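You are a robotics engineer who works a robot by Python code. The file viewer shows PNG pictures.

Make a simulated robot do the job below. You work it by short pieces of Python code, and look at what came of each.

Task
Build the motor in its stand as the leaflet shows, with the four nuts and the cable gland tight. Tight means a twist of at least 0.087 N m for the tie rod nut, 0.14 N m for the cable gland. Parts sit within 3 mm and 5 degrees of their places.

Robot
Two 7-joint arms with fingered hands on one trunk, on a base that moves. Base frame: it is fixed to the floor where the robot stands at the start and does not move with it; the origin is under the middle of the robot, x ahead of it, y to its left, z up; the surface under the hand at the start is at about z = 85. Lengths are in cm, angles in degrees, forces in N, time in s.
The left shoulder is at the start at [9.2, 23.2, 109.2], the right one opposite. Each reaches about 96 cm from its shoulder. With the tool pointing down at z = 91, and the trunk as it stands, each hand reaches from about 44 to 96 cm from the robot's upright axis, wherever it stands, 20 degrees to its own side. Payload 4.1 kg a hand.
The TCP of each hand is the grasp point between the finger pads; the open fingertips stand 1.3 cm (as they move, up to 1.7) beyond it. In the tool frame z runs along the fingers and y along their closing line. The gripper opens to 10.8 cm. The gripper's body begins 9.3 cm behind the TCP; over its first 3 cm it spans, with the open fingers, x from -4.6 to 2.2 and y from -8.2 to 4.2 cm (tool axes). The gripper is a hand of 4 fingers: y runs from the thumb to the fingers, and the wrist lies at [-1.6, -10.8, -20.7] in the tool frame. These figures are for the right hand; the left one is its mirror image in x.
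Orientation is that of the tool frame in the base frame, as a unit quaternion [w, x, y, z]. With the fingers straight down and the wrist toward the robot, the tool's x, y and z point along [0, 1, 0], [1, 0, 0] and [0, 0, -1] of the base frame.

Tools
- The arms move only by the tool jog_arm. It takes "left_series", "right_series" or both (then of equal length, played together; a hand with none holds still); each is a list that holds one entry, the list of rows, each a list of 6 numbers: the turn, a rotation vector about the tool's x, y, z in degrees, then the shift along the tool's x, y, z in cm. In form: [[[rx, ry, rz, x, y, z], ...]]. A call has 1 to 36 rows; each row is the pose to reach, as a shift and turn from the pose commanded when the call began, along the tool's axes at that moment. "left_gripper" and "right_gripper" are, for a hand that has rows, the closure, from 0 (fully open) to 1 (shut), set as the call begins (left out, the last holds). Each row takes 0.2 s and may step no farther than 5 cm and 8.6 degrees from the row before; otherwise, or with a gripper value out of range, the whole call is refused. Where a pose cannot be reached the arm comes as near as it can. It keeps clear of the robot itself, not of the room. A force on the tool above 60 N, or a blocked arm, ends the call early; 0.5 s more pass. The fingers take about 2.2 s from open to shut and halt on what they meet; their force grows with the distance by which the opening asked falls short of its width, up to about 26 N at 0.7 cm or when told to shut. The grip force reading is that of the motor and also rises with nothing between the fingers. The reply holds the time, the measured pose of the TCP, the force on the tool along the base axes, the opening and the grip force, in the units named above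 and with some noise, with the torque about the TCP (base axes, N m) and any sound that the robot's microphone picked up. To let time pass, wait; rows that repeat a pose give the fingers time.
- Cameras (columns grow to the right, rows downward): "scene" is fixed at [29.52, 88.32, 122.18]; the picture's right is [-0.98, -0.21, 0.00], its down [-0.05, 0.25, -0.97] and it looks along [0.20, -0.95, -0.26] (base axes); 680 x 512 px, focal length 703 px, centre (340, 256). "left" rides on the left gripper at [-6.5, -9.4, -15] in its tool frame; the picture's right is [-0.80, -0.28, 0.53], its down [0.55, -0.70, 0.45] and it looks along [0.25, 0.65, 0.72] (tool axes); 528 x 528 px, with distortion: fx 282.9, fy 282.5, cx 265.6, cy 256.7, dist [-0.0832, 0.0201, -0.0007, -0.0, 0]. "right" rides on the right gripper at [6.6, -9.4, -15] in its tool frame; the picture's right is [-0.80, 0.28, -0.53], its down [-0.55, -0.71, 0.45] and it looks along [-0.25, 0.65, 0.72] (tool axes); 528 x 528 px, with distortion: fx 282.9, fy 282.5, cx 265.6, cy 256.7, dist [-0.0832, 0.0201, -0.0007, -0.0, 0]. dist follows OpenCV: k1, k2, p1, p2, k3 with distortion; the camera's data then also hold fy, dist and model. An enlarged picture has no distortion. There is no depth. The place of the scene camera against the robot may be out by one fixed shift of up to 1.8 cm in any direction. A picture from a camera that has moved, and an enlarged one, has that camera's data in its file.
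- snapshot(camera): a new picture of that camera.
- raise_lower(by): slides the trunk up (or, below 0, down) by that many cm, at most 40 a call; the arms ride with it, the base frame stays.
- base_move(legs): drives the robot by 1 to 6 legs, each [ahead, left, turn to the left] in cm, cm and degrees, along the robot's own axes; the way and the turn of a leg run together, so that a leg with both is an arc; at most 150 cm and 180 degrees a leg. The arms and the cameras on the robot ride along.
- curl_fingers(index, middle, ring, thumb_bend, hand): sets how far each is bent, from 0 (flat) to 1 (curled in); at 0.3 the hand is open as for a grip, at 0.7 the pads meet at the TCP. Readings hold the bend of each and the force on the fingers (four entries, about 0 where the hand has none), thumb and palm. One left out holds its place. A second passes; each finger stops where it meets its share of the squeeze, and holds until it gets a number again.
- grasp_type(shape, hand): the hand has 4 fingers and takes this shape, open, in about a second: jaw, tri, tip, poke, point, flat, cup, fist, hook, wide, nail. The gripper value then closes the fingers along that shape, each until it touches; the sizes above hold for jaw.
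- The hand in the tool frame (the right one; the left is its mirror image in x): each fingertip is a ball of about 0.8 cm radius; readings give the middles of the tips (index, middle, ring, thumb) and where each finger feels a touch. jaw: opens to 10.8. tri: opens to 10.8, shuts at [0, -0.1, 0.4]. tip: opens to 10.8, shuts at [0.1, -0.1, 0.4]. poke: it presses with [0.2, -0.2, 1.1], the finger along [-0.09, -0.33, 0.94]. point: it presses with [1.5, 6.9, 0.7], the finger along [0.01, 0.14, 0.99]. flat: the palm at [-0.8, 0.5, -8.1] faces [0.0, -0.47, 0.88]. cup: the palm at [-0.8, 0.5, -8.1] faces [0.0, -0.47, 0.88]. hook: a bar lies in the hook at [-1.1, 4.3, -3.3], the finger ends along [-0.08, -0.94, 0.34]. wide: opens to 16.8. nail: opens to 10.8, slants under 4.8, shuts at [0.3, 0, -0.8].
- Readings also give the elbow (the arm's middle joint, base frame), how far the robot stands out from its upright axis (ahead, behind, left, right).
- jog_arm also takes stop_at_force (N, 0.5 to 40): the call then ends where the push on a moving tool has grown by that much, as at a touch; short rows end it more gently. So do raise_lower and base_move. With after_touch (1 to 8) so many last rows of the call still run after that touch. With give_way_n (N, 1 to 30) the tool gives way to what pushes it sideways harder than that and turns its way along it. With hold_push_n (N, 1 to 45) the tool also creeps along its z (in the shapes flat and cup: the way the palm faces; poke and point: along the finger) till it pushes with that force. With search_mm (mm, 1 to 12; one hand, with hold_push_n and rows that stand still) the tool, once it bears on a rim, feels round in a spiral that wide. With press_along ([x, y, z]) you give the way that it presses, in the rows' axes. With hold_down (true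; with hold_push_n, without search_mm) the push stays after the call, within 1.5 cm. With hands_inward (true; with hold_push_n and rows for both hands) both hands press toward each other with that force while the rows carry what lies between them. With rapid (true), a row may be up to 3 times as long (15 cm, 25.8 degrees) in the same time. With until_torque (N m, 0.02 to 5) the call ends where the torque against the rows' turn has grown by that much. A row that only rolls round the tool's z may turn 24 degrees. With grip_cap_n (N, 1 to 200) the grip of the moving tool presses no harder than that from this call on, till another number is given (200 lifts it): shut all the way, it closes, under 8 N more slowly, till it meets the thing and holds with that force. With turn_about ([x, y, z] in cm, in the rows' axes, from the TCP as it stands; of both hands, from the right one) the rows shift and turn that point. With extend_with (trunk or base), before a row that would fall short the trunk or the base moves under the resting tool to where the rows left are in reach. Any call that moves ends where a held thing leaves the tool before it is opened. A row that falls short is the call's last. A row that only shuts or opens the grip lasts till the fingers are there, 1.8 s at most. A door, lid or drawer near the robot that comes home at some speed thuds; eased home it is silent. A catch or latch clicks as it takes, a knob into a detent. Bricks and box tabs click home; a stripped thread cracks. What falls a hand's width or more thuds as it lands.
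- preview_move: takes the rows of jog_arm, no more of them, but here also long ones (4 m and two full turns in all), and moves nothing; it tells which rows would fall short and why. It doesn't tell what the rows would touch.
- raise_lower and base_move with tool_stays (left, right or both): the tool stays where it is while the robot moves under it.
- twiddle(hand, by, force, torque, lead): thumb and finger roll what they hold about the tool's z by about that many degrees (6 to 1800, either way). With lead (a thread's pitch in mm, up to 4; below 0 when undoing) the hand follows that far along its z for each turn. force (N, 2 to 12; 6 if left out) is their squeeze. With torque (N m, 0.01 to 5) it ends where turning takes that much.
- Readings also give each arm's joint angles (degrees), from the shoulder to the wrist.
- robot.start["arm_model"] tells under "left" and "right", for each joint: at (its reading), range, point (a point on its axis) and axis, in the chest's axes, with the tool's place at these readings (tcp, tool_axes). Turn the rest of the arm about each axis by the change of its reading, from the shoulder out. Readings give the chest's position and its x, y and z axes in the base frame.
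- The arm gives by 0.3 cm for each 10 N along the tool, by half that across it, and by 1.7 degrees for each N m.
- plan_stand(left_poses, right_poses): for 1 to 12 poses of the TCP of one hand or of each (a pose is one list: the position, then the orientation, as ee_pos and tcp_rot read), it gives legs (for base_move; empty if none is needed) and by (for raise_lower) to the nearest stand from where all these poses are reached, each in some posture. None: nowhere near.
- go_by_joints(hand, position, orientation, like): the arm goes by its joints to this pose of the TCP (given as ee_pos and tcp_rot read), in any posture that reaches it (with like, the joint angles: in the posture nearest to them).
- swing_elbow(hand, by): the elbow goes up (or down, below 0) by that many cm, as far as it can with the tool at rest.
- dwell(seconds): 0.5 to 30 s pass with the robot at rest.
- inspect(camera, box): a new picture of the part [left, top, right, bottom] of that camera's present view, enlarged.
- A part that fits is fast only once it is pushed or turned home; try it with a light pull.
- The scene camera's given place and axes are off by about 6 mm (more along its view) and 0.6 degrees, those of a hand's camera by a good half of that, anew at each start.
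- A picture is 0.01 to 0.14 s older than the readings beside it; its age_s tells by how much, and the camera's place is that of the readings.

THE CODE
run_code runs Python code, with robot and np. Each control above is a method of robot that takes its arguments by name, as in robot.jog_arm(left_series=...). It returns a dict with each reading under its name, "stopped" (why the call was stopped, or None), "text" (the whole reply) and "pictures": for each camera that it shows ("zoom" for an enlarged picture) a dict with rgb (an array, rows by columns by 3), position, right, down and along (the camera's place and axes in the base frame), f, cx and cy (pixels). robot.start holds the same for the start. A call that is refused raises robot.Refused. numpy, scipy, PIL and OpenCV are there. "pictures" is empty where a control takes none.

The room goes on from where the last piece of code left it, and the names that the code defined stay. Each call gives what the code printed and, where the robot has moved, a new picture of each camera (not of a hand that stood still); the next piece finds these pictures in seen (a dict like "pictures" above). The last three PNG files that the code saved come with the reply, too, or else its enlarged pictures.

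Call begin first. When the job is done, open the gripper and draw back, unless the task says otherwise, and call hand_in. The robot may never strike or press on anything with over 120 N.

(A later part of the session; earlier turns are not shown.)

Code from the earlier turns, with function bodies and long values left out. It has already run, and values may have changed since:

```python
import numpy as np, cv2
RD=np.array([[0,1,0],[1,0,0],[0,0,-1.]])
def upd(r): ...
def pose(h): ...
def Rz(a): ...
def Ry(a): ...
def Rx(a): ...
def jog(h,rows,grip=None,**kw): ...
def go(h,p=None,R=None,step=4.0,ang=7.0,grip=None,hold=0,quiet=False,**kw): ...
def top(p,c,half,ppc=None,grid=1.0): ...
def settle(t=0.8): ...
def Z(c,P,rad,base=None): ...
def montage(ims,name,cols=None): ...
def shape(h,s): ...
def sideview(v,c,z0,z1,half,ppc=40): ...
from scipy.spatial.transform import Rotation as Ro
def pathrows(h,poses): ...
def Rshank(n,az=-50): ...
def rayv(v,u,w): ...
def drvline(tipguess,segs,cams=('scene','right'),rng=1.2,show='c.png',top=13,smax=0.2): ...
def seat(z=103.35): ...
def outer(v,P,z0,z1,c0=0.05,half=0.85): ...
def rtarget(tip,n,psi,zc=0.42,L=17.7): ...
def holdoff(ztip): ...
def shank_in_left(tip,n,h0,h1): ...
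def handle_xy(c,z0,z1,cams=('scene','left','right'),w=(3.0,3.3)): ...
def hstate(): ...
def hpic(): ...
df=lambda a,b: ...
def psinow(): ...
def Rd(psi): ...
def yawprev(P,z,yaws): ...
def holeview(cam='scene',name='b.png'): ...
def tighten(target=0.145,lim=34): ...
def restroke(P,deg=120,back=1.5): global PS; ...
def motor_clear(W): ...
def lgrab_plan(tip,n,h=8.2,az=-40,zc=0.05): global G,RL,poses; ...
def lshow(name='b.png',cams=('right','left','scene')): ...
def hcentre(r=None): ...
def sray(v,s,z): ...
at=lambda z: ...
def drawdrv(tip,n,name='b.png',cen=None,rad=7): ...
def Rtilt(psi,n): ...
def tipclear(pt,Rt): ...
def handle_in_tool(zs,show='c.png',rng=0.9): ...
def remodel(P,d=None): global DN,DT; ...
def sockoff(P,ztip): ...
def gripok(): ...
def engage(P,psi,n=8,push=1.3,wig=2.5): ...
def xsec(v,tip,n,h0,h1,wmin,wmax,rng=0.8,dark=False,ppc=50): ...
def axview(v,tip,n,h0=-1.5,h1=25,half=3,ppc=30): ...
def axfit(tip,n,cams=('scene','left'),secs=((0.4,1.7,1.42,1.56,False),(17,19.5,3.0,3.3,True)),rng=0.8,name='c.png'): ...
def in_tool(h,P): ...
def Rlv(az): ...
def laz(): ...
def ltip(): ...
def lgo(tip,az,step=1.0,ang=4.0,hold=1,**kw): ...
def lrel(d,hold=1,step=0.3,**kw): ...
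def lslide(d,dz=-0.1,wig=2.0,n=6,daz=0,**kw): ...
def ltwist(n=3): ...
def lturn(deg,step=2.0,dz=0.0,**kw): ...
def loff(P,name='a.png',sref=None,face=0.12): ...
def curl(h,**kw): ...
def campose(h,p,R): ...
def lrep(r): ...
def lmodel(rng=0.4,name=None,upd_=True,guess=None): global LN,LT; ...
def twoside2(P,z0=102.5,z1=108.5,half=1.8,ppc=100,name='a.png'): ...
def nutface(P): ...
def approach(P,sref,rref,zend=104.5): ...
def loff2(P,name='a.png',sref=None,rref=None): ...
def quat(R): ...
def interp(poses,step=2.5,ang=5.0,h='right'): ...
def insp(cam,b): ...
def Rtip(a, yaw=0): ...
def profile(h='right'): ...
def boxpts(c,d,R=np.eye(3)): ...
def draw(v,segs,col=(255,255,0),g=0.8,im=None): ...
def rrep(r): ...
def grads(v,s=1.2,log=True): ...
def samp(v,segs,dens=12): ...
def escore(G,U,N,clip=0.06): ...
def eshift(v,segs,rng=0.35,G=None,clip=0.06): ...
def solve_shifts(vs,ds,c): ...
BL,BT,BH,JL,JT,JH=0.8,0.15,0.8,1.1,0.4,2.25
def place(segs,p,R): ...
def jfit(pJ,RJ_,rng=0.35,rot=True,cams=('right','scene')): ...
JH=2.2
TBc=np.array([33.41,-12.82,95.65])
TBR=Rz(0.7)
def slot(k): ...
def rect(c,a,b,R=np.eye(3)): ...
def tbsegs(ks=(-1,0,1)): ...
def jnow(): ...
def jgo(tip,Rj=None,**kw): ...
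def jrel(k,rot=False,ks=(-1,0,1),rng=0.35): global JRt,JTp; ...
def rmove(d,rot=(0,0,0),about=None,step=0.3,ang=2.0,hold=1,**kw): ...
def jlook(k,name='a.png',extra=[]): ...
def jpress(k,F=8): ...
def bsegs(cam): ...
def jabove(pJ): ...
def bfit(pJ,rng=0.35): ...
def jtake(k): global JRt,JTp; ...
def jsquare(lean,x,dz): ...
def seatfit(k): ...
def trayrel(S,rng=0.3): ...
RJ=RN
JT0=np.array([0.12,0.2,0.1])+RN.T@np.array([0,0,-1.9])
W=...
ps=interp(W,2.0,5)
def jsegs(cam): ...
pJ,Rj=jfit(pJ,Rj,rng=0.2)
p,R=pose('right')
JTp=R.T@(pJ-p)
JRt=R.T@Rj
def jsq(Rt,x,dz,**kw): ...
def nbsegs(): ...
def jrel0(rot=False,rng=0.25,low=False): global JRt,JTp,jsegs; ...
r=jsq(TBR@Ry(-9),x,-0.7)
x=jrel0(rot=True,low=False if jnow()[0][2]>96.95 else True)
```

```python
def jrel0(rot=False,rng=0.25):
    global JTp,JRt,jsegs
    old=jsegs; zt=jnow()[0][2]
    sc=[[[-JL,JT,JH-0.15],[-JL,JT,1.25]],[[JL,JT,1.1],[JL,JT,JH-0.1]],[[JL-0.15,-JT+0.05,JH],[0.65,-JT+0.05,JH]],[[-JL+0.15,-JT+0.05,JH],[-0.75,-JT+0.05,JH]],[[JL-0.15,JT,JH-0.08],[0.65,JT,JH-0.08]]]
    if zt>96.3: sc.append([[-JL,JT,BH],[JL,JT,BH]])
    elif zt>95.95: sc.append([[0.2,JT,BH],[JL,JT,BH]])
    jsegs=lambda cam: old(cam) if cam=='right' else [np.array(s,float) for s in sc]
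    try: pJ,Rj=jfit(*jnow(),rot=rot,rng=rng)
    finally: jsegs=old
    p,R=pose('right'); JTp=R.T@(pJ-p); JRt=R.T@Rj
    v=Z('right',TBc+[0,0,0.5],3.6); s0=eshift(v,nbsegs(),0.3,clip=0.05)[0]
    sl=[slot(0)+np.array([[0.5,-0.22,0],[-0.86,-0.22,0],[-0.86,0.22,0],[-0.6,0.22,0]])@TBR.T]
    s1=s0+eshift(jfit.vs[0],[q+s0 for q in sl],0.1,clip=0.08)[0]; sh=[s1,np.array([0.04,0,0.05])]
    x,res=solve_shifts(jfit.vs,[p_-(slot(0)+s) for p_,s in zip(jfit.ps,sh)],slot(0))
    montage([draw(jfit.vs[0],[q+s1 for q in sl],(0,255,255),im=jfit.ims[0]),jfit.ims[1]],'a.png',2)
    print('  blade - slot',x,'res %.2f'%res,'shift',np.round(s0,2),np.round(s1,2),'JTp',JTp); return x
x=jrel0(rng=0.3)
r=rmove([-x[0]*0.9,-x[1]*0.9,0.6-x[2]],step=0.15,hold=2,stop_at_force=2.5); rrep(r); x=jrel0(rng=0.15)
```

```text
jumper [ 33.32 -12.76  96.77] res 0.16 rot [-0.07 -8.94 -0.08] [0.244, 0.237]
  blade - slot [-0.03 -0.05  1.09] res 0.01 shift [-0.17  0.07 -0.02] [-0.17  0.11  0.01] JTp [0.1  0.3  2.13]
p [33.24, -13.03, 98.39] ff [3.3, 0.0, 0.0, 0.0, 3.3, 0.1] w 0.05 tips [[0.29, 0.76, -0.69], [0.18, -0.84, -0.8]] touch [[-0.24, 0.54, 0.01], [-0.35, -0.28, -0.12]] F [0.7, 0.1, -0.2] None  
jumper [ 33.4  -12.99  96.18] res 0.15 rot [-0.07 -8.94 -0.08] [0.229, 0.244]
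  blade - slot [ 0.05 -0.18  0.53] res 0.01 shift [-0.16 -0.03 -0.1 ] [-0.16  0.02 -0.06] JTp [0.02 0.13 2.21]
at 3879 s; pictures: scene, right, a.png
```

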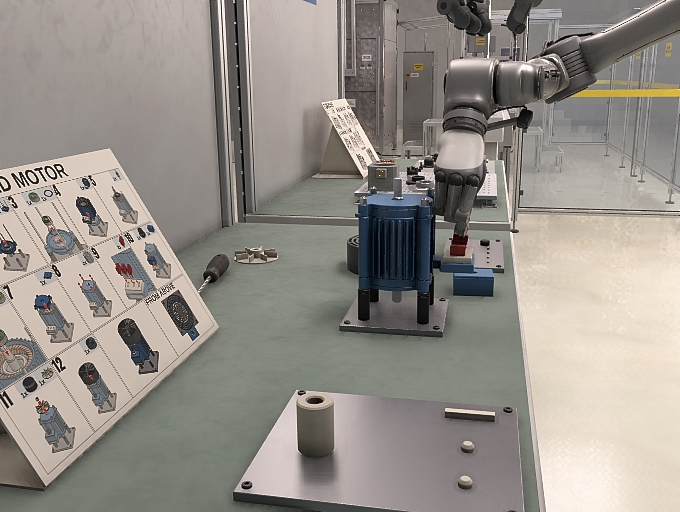

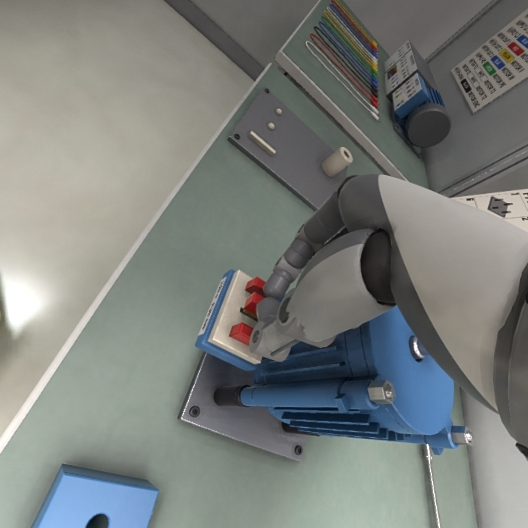

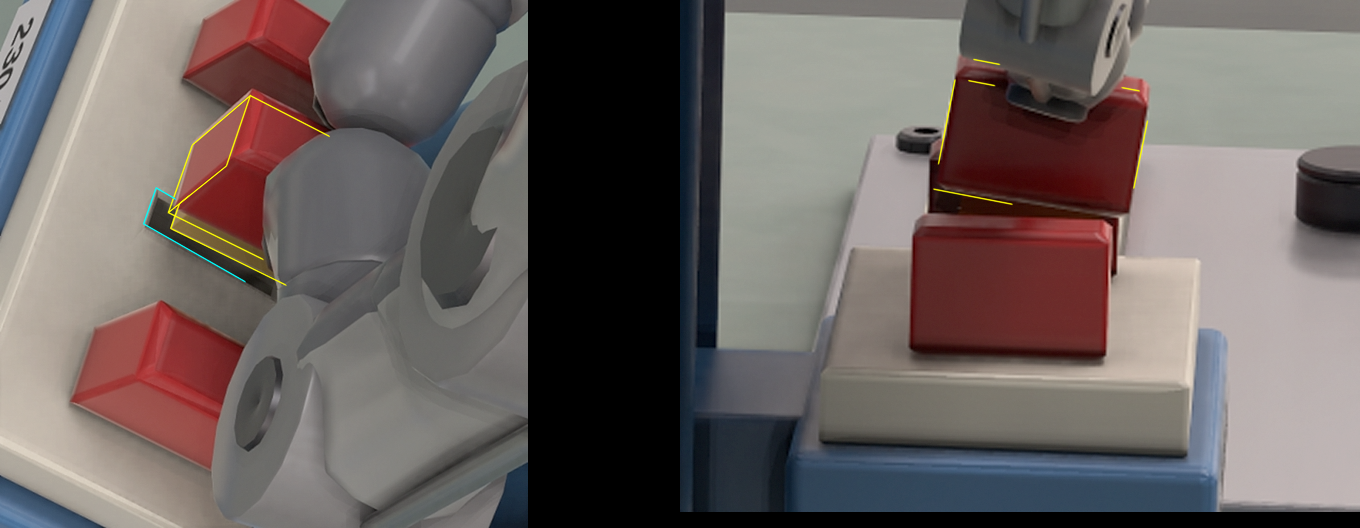

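```python
x=jrel0(rot=True,rng=0.3)
```

```text
jumper [ 33.4  -12.85  96.21] res 0.15 rot [ 2.01 -8.94  0.76] [0.237, 0.245]
  blade - slot [ 0.04 -0.04  0.55] res 0.01 shift [-0.16 -0.03 -0.1 ] [-0.14  0.02 -0.05] JTp [0.02 0.26 2.18]
at 3879 s; pictures: a.png
```

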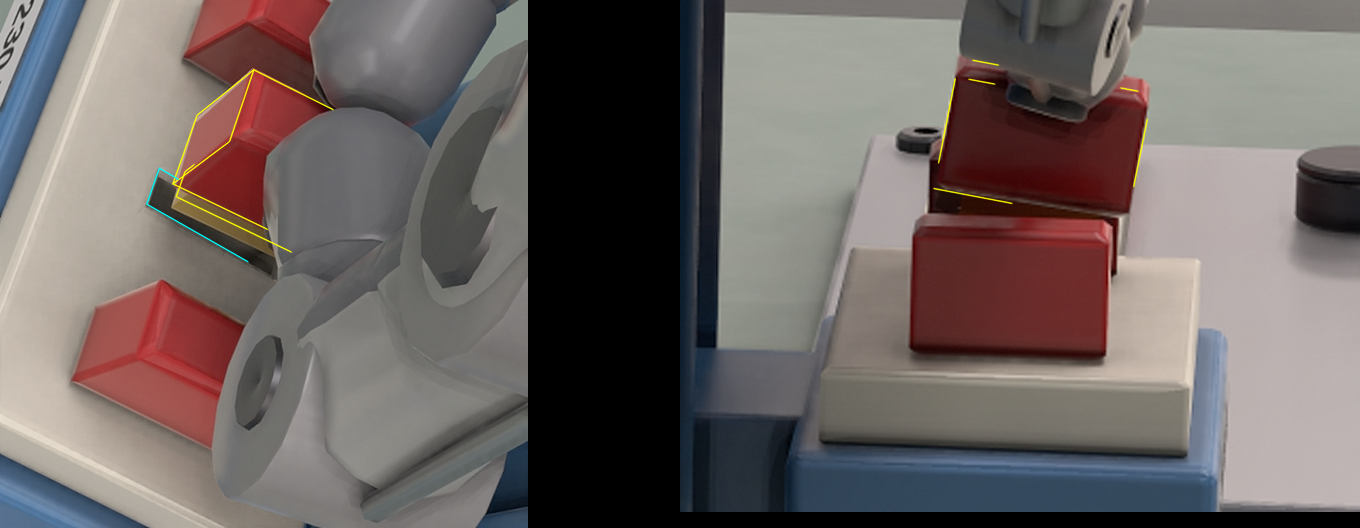

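```python
r=rmove([-0.02,0.07,-0.3],step=0.1,hold=2,stop_at_force=2.5); rrep(r); x=jrel0(rng=0.3)
montage([draw(Z('right',slot(0)+[0,0,0.3],1.6),[],g=0.6)],'b.png',1)
```

```text
p [33.15, -12.82, 98.09] ff [2.8, 0.0, 0.0, 0.1, 2.8, 0.0] w 0.05 tips [[0.29, 0.76, -0.69], [0.18, -0.84, -0.8]] touch [[-0.18, 0.36, -0.06], [-0.34, -0.21, -0.05]] F [-0.4, 0.8, -0.8] None  
jumper [ 33.33 -12.6   95.8 ] res 0.15 rot [ 2.01 -8.94  0.76] [0.235, 0.245]
  blade - slot [-0.04  0.17  0.13] res 0.02 shift [-0.18  0.04 -0.05] [-0.12  0.06 -0.01] JTp [0.02 0.32 2.28]
at 3881 s; pictures: scene, right, a.png, b.png
```

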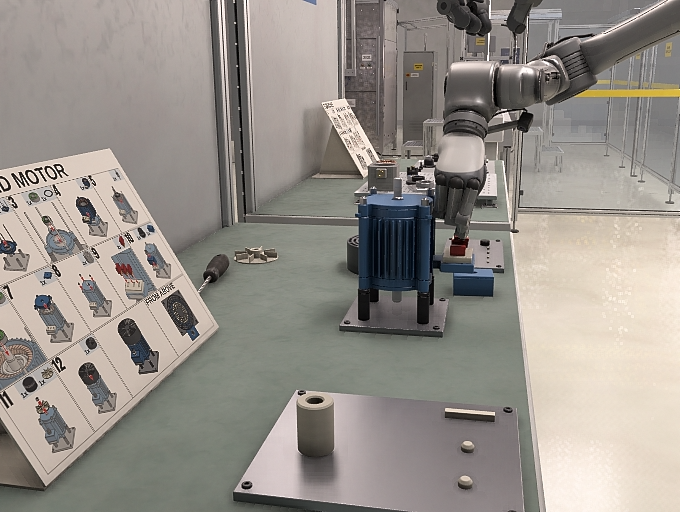

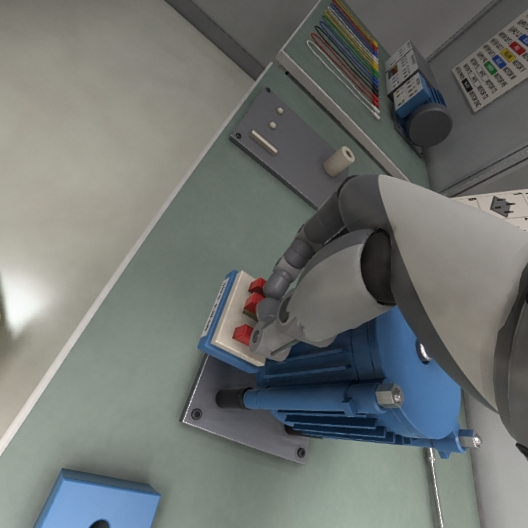

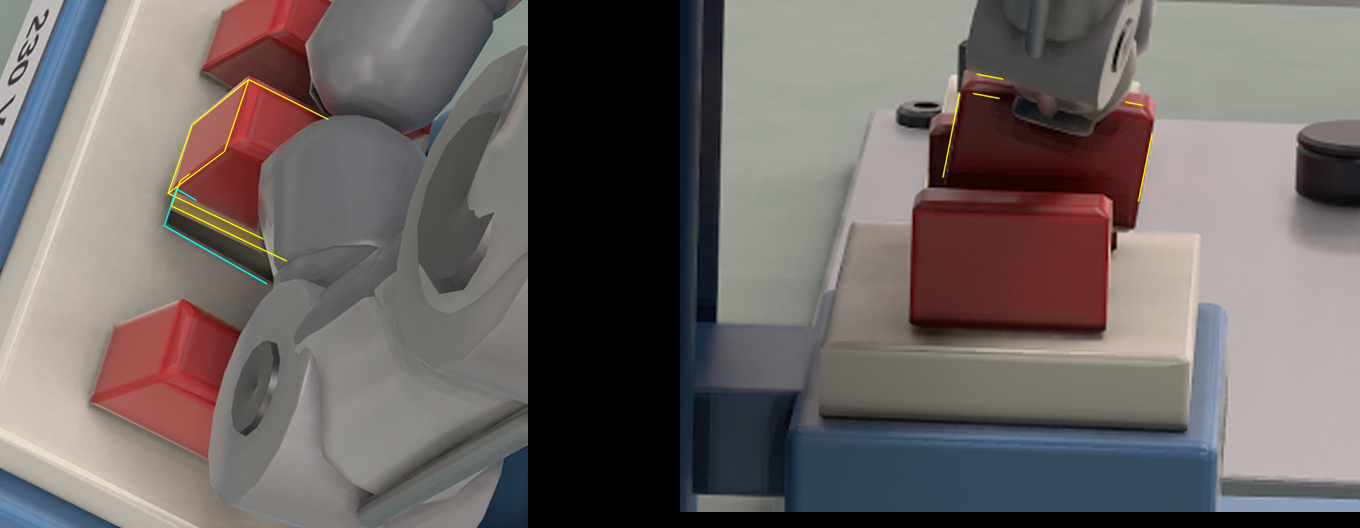

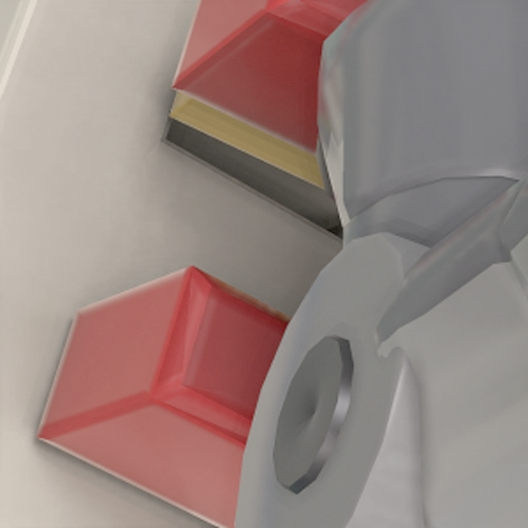

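```python
r=rmove([0.05,-0.07,0.0],step=0.05,hold=2,stop_at_force=2.5); rrep(r); x=jrel0(rng=0.3)
montage([draw(Z('right',slot(0)+[0,0,0.3],1.6),[],g=0.6)],'b.png',1)
```

```text
p [33.14, -12.76, 98.07] ff [2.9, 0.1, 0.0, 0.0, 2.9, 0.0] w 0.05 tips [[0.29, 0.76, -0.69], [0.18, -0.84, -0.8]] touch [[-0.19, 0.41, 0.09], [-0.36, -0.35, 0.0]] F [-0.2, -0.2, -0.8] None  
jumper [ 33.45 -12.64  95.92] res 0.07 rot [ 2.01 -8.94  0.76] [0.237, 0.245]
  blade - slot [0.04 0.1  0.22] res 0.02 shift [-0.06  0.03 -0.  ] [-0.04  0.08  0.05] JTp [-0.13  0.21  2.16]
at 3882 s; pictures: scene, a.png, b.png
```

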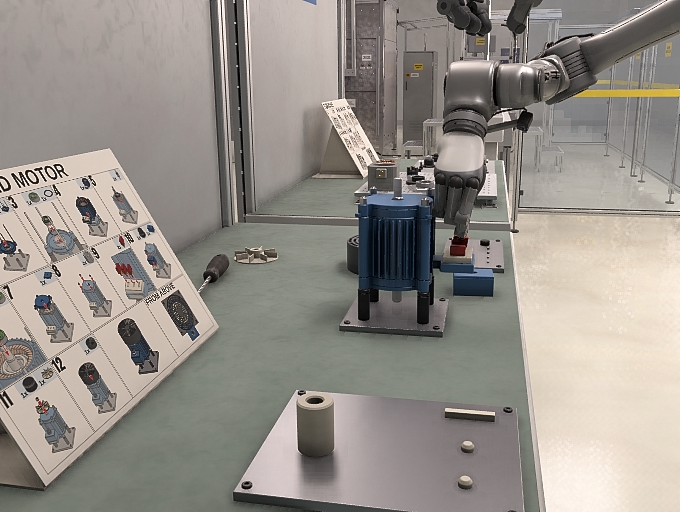

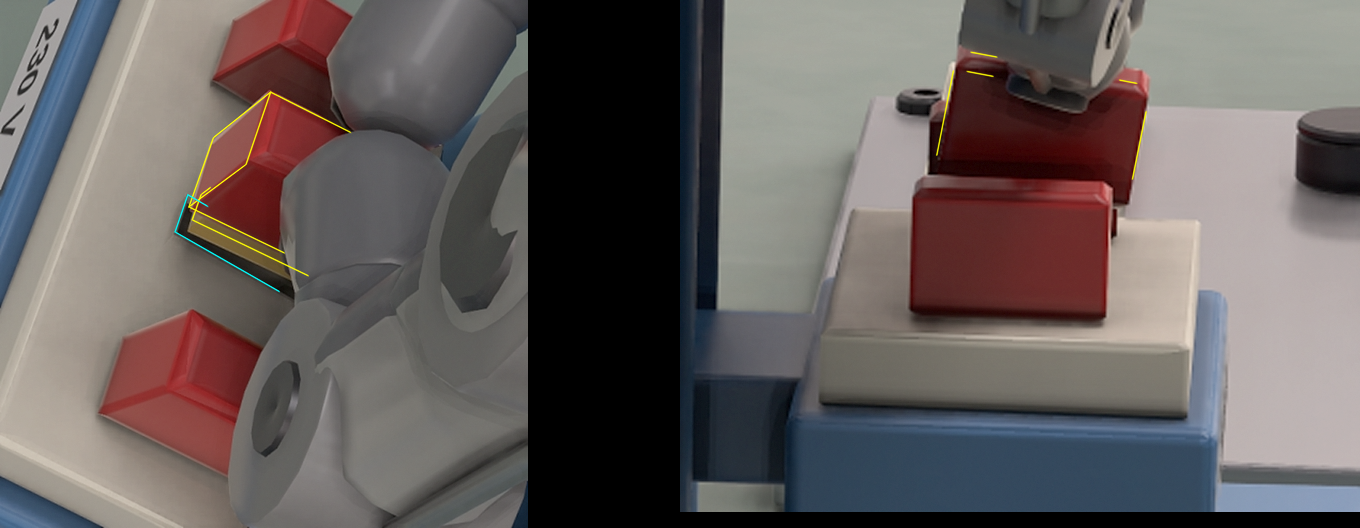

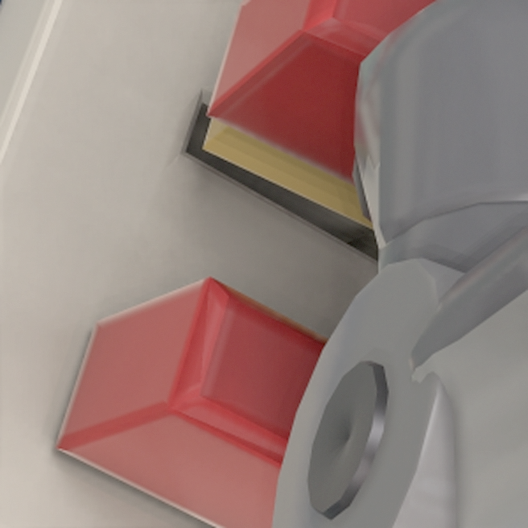

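```python
r=rmove([-0.02,0.0,-0.62],step=0.09,hold=0,stop_at_force=2.0); rrep(r)
jlook(0); montage([draw(Z('right',slot(0)+[0,0,0.3],1.6),[],g=0.6)],'b.png',1)
```

```text
p [33.3, -12.86, 97.94] ff [0.0, 0.0, 0.1, 0.1, 0.1, 0.0] w 0.05 tips [[0.25, 0.59, -0.73], [0.19, -0.73, -0.86]] touch [] F [-0.8, 0.2, 0.6] stopped in row 3 (right hand): the force on the tool changed by as much as was asked; the commanded pose now lies on the row's line, as far along as the tool got
at 3885 s; pictures: scene, a.png, b.png
```

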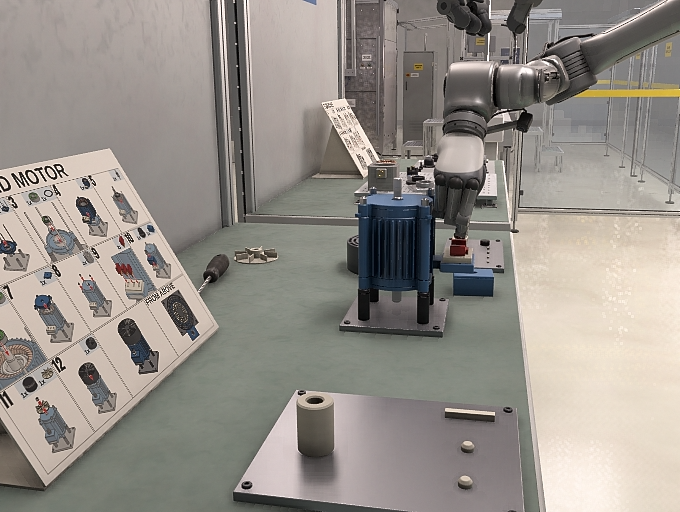

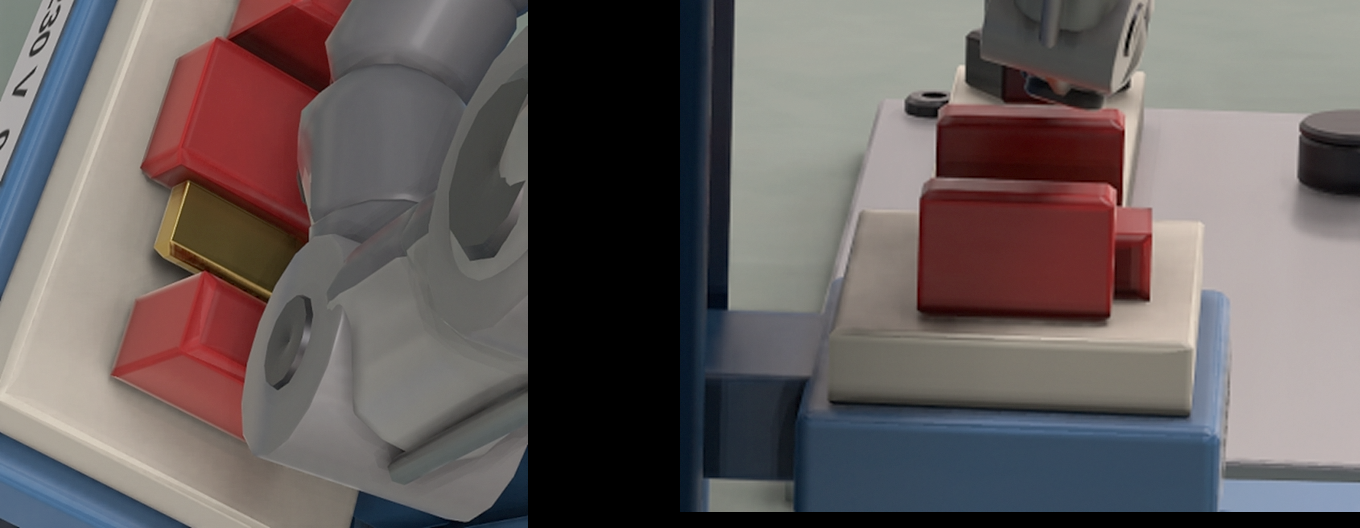

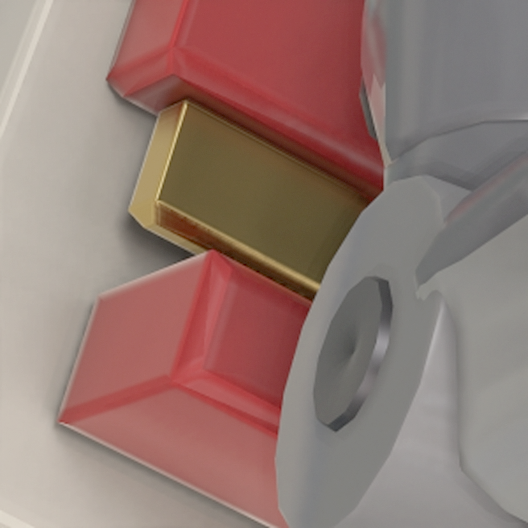

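```python
r=rmove([-0.5,0,3],step=0.7,hold=0); r=go('right',[32,-18,110],Rtip(10),step=2.5,quiet=True); shape('right','tip')
r=go('right',[40,-19,112],RD,step=3,ang=7,grip=0.95,hold=2,quiet=True)
vB=Z('right',[33,-12.75,96.3],3.5); vBs=Z('scene',[33.4,-12.75,96.5],3.2)
montage([top(vB,[33,-12.75,96.45],3.2,100,1),sideview(vBs,[33.0,-12.0],94,98.5,3,100)],'a.png',2); print(vB['position'])
```

```text
[ 29.61 -12.37 127.13]
at 3896 s; pictures: scene, right, a.png
```

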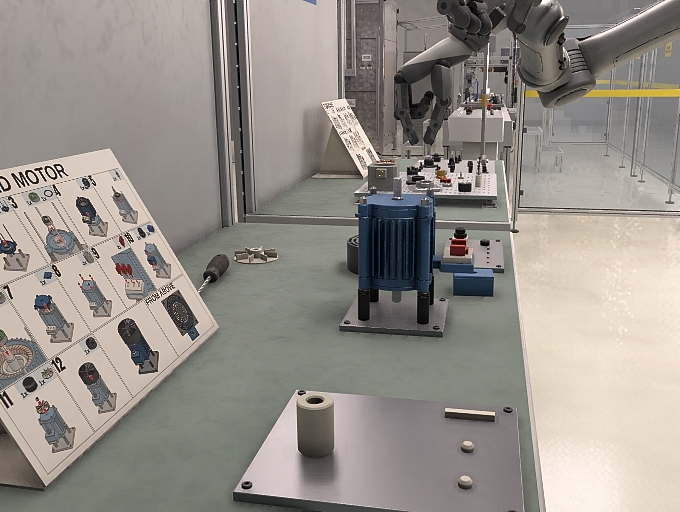

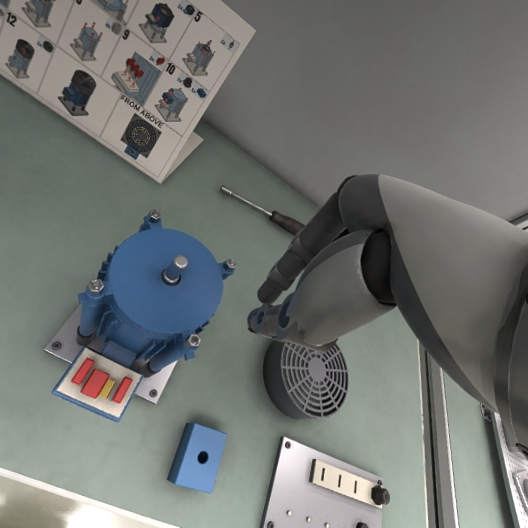

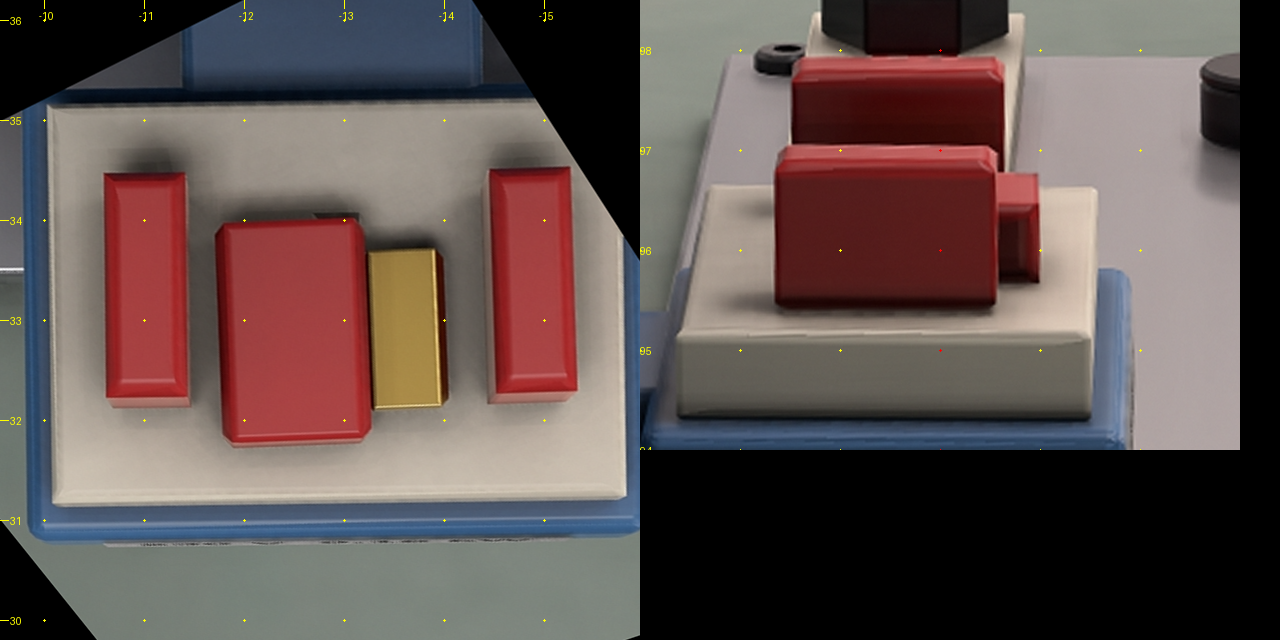

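```python
Rdr=Ry(-22)@RD; PT_=np.array([0.08,-0.85,1.25]); FB=np.array([33.05,-12.4,96.45])
r=go('right',[31,-14,106],Rdr,step=2.5,ang=6,grip=1.0,grip_cap_n=5,quiet=True)
r=go('right',FB+[-0.3,-0.1,1.0]-Rdr@PT_,Rdr,step=1.0,hold=2,quiet=True,stop_at_force=2); rrep(r)
montage([draw(Z(c,FB+[0,0,1.5],4),[]) for c in ('right','scene')],'a.png',2)
```

```text
p [33.17, -12.77, 99.02] ff [0.0, 0.1, 0.0, 0.1, 0.0, 0.0] w 0.0 tips [[0.22, 0.43, 0.36], [0.08, -0.68, 0.41]] touch [] F [0.2, -0.6, 0.2] None
at 3902 s; pictures: scene, right, a.png
```

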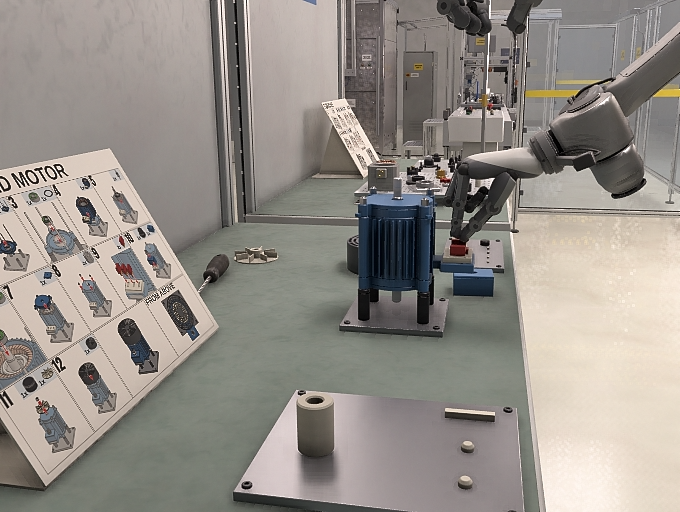

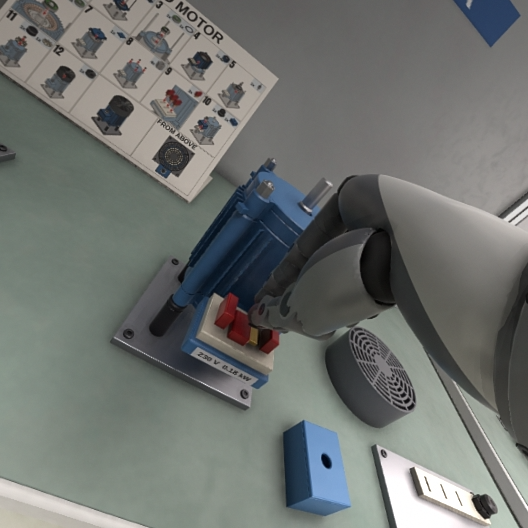

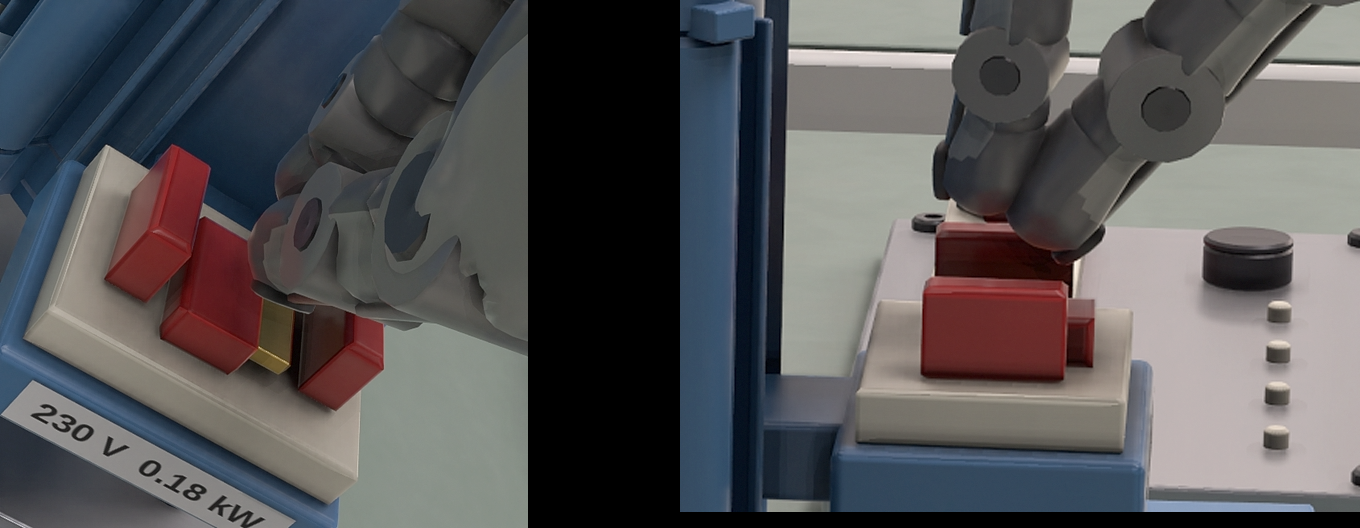

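```python
import inspect as _insp
r=robot.dwell(seconds=0.5); upd(r)
print(r['text'][:2500])
```

```text
clock: 3902.7
left_ee_pos: [29.13, 21.73, 125.96]
left_tcp_rot: [0.001, 0.864, 0.503, 0.0]
left_wrist_force: [-0.7, 0.9, 0.1]
left_mean force: [-0.17, -0.1, -0.28]
left_torque: [0.0, -0.04, 0.03]
left_gripper_width: 2.33
left_grip_force: 0.1
left_shape: jaw
left_bend: [0.62, 0.62, 0.62, 0.61]
left_finger forces: [0.0, 0.0, 0.1, 0.0, 0.0, 0.1]
left_fingertips: [[-0.77, 1.77, 0.42], [1.07, 1.96, 0.47], [2.77, 1.86, -0.01], [0.11, -1.9, 0.35]]
left_joint angles: [84.0, 104.1, -89.4, 103.6, -61.9, 44.6, 158.4]
left_elbow: [-11.32, 39.61, 150.43]
right_ee_pos: [33.17, -12.77, 99.02]
right_tcp_rot: [0.135, 0.694, 0.694, 0.135]
right_wrist_force: [-0.7, -0.4, 0.2]
right_mean force: [-0.22, 0.0, -0.04]
right_torque: [-0.03, -0.01, -0.01]
right_gripper_width: 0.0
right_grip_force: 5.1
right_shape: tip
right_bend: [0.69, 0.96, 0.98, 0.7]
right_finger forces: [0.1, 0.0, 0.1, 0.1, 0.1, 0.1]
right_fingertips: [[0.18, 0.55, 0.5], [-0.89, -0.44, -5.67], [-2.65, -0.71, -6.48], [0.08, -0.68, 0.41]]
right_joint angles: [46.9, 16.6, -82.1, 101.7, -12.1, -91.5, 94.4]
right_elbow: [11.76, -48.06, 112.46]
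trunk travel left (down, up): [-88.2, 5.8]
robot x, y, heading: [-25.67, -20.2, 0.1]
stands out: [61.5, 28.9, 67.5, 33.3]
chest position: [-24.98, -19.98, 137.68]
chest axes: [[1.0, 0.0011, -0.0033], [-0.0011, 1.0, -0.0021], [0.0033, 0.0021, 1.0]]
stops so far: 1, the hardest at 72 N
at 3903 s; pictures: scene
```

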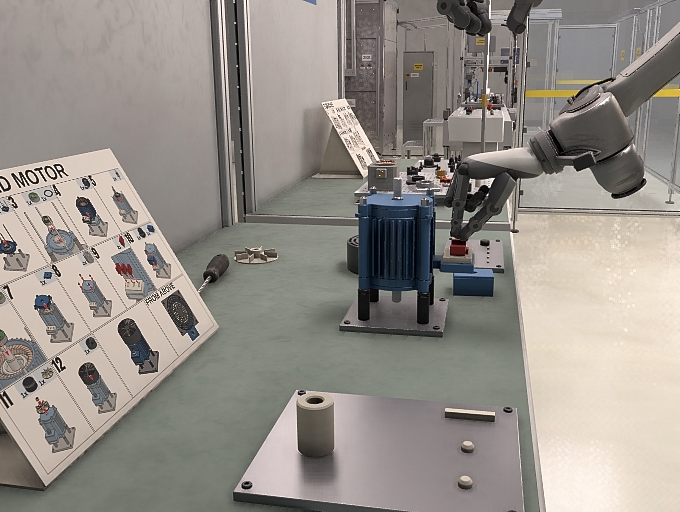

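```python
import dis
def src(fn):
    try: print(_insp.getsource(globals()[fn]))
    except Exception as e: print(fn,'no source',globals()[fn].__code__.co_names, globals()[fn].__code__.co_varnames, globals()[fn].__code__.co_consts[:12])
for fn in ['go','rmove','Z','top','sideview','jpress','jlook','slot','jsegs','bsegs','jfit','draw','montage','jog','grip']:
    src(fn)
a=Z('right',np.array([33.2,-12.7,96.5]),4.0); b=Z('scene',np.array([33.2,-12.7,96.5]),4.5)
montage([a['rgb'],b['rgb']],'a.png')
```

```text
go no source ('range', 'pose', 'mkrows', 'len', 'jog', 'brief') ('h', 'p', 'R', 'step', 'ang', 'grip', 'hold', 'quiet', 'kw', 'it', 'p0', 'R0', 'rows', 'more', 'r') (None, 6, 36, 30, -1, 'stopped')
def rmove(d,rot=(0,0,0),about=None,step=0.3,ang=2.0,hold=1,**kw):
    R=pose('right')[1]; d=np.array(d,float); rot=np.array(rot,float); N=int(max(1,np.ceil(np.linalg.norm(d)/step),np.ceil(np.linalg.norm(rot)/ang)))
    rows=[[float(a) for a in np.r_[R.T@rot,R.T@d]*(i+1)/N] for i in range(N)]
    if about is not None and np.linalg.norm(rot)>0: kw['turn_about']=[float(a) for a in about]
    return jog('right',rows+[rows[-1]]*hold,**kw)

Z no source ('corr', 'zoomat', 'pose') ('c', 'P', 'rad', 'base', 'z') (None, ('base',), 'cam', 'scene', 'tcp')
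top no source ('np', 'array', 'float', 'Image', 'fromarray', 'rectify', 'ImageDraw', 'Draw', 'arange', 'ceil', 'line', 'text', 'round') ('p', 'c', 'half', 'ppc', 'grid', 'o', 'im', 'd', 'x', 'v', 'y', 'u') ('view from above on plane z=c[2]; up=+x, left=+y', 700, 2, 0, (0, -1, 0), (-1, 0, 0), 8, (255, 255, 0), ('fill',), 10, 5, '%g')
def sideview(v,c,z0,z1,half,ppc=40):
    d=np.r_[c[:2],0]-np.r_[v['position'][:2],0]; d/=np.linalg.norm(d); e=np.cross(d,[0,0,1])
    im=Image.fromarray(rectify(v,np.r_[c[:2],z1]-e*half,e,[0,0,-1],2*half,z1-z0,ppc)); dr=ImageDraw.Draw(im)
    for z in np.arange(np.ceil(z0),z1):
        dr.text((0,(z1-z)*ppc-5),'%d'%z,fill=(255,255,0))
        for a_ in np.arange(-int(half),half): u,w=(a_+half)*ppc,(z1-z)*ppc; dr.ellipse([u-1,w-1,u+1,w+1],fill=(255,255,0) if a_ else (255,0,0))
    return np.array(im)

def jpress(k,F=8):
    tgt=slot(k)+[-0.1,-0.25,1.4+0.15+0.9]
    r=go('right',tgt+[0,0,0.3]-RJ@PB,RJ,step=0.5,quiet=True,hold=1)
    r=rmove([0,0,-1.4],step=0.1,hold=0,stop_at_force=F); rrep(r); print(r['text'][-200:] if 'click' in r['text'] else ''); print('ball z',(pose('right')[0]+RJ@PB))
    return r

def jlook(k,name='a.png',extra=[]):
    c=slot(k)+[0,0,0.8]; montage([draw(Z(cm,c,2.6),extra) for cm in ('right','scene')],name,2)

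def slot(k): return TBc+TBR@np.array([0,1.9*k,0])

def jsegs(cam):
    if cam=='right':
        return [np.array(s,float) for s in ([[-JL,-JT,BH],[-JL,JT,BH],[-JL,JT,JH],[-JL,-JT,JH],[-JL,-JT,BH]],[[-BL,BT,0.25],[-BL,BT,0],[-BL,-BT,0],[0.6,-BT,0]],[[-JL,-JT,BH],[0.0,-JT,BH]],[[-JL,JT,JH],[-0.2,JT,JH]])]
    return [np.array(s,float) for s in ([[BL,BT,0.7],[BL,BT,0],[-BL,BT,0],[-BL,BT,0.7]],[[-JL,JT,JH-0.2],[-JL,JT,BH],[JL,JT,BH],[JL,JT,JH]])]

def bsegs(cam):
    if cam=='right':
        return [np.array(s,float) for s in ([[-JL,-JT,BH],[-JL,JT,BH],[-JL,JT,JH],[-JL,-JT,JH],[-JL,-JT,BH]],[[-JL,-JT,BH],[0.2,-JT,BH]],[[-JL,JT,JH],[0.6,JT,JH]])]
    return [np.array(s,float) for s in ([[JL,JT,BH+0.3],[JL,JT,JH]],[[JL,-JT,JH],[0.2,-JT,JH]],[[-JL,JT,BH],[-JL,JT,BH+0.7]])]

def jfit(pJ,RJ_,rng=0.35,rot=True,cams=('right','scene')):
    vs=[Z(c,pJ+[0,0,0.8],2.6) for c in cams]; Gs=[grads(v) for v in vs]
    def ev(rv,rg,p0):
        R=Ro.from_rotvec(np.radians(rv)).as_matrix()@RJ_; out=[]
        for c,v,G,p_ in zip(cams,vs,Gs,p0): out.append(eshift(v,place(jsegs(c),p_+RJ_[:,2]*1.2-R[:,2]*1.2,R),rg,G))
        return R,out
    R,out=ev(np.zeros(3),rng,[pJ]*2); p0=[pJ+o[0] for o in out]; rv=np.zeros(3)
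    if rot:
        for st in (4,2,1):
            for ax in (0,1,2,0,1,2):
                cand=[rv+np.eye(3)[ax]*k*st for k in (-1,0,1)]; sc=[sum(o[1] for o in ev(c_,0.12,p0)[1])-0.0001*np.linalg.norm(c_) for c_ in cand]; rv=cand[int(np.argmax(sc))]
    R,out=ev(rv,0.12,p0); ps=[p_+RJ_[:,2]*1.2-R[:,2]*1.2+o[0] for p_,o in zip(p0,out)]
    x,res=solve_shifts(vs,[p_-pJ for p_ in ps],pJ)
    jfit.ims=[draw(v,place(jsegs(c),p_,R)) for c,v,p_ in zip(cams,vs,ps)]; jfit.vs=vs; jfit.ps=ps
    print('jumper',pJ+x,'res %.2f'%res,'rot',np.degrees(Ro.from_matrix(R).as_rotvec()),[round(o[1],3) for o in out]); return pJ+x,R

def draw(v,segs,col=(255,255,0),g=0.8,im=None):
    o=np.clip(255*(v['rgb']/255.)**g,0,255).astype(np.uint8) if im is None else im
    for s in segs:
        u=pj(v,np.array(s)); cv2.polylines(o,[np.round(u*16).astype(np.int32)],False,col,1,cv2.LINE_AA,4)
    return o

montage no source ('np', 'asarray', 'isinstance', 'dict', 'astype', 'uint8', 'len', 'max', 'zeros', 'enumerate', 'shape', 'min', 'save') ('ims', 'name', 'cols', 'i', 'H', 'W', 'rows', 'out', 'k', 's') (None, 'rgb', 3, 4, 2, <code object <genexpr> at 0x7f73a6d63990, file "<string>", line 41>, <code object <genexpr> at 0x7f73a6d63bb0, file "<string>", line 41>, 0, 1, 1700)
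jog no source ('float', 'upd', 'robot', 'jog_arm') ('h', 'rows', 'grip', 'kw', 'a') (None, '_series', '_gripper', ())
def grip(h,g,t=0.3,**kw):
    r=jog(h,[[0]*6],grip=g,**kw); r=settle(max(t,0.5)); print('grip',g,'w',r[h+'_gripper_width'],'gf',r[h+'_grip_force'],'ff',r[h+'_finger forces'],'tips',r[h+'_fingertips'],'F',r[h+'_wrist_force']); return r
at 3903 s; pictures: a.png
```

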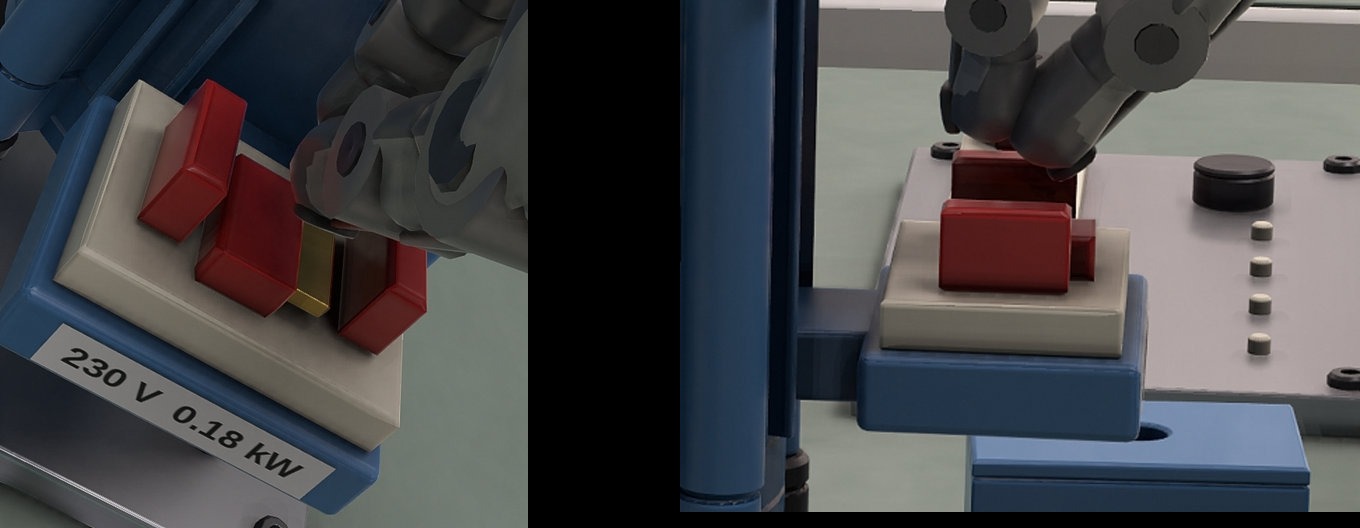

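```python
r=rmove([0.6,0.1,0],step=0.3,hold=1); print(pose('right')[0])
r=rmove([0,0,-1.5],step=0.1,hold=0,stop_at_force=1.5); rrep(r)
r=settle(0.6); print(r['right_mean force'],r['right_finger forces'],pose('right')[0], pose('right')[0]+pose('right')[1]@np.array(PT_))
a=Z('right',np.array([33.2,-12.7,96.5]),3.5); b=Z('scene',np.array([33.2,-12.7,96.5]),3.5)
montage([a['rgb'],b['rgb']],'a.png')
```

```text
[ 33.78 -12.71  98.78]
p [33.82, -12.75, 98.12] ff [0.0, 0.0, 0.1, 0.0, 0.0, 0.0] w 0.0 tips [[0.22, 0.5, 0.52], [0.12, -0.57, 0.45]] touch [] F [0.1, -0.4, 1.0] stopped in row 11 (right hand): the force on the tool changed by as much as was asked; the commanded pose now lies on the row's line, as far along as the tool got  
[0.21, -0.04, 0.74] [0.0, 0.0, 0.0, 0.0, 0.0, 0.0] [ 33.85 -12.7   98.1 ] [ 33.53 -12.62  96.62]
at 3909 s; pictures: scene, right, a.png
```

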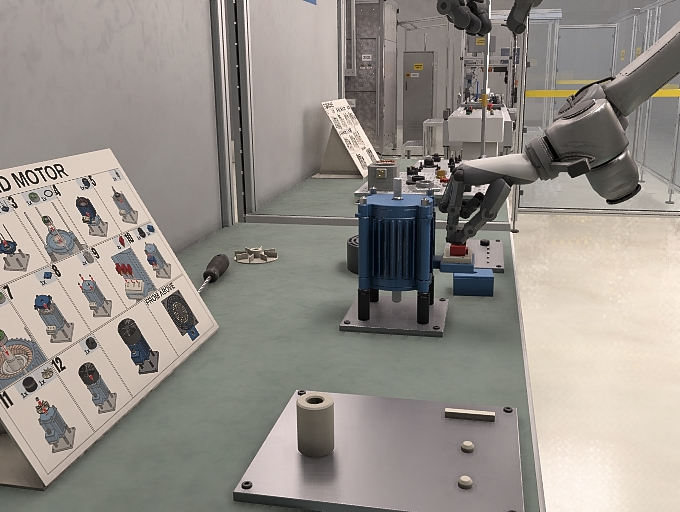

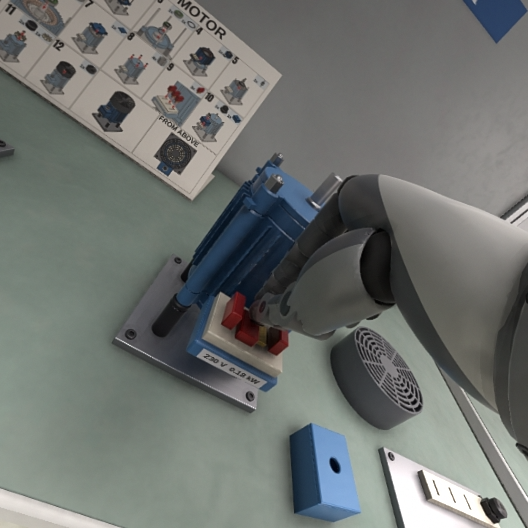

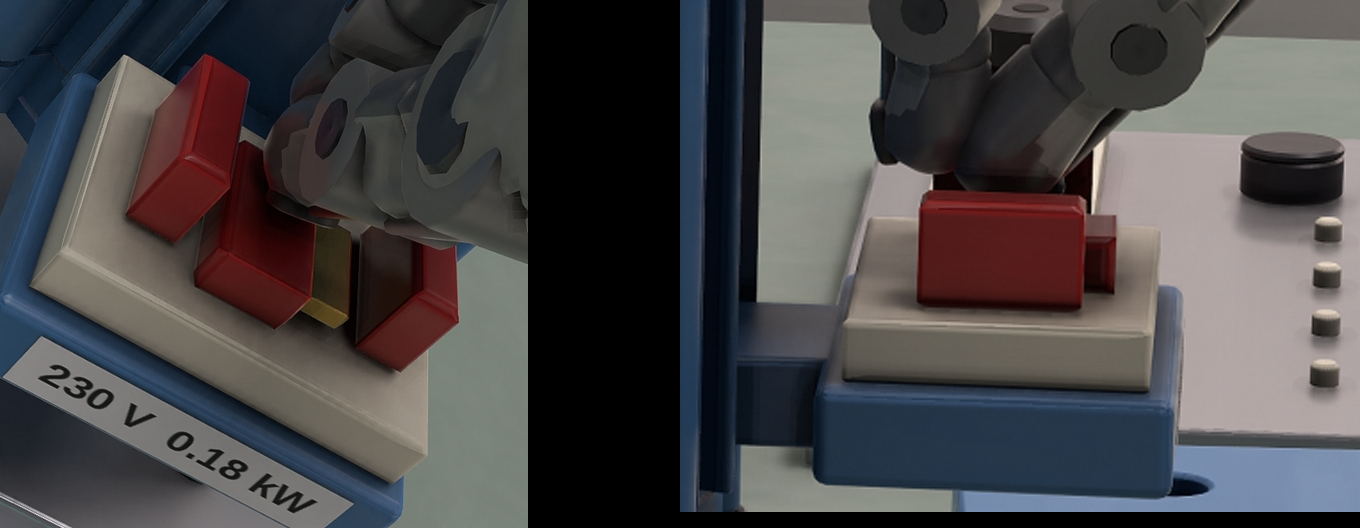

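```python
R=pose('right')[1]; dn=[float(a) for a in R.T@np.array([0,0,-1.])]
r=jog('right',[[0]*6]*4,hold_push_n=2,press_along=dn); rrep(r); print(r.get('right_mean force'))
r=rmove([-0.6,-0.12,0],step=0.08,hold=1,hold_push_n=2,press_along=dn); rrep(r)
r=settle(0.6); print(r['right_mean force'],r['right_finger forces'],pose('right')[0], pose('right')[0]+pose('right')[1]@np.array(PT_))
a=Z('right',np.array([33.2,-12.7,96.5]),3.5); b=Z('scene',np.array([33.2,-12.7,96.5]),3.5)
montage([a['rgb'],b['rgb']],'a.png')
```

```text
p [33.83, -12.64, 98.11] ff [0.0, 0.0, 0.0, 0.1, 0.0, 0.1] w 0.0 tips [[0.15, 0.44, 0.52], [0.14, -0.63, 0.46]] touch [] F [-0.9, 0.0, 1.0] None  
[-0.26, -0.08, 2.15]
p [33.17, -12.85, 97.97] ff [0.0, 0.0, 0.1, 0.1, 0.0, 0.0] w 0.0 tips [[0.26, 0.53, 0.45], [0.17, -0.51, 0.31]] touch [] F [0.7, 0.4, 1.7] None  
[0.27, -0.19, 1.13] [0.0, 0.0, 0.1, 0.0, 0.1, 0.0] [ 33.18 -12.85  97.98] [ 32.86 -12.77  96.5 ]
at 3916 s; pictures: scene, right, a.png
```

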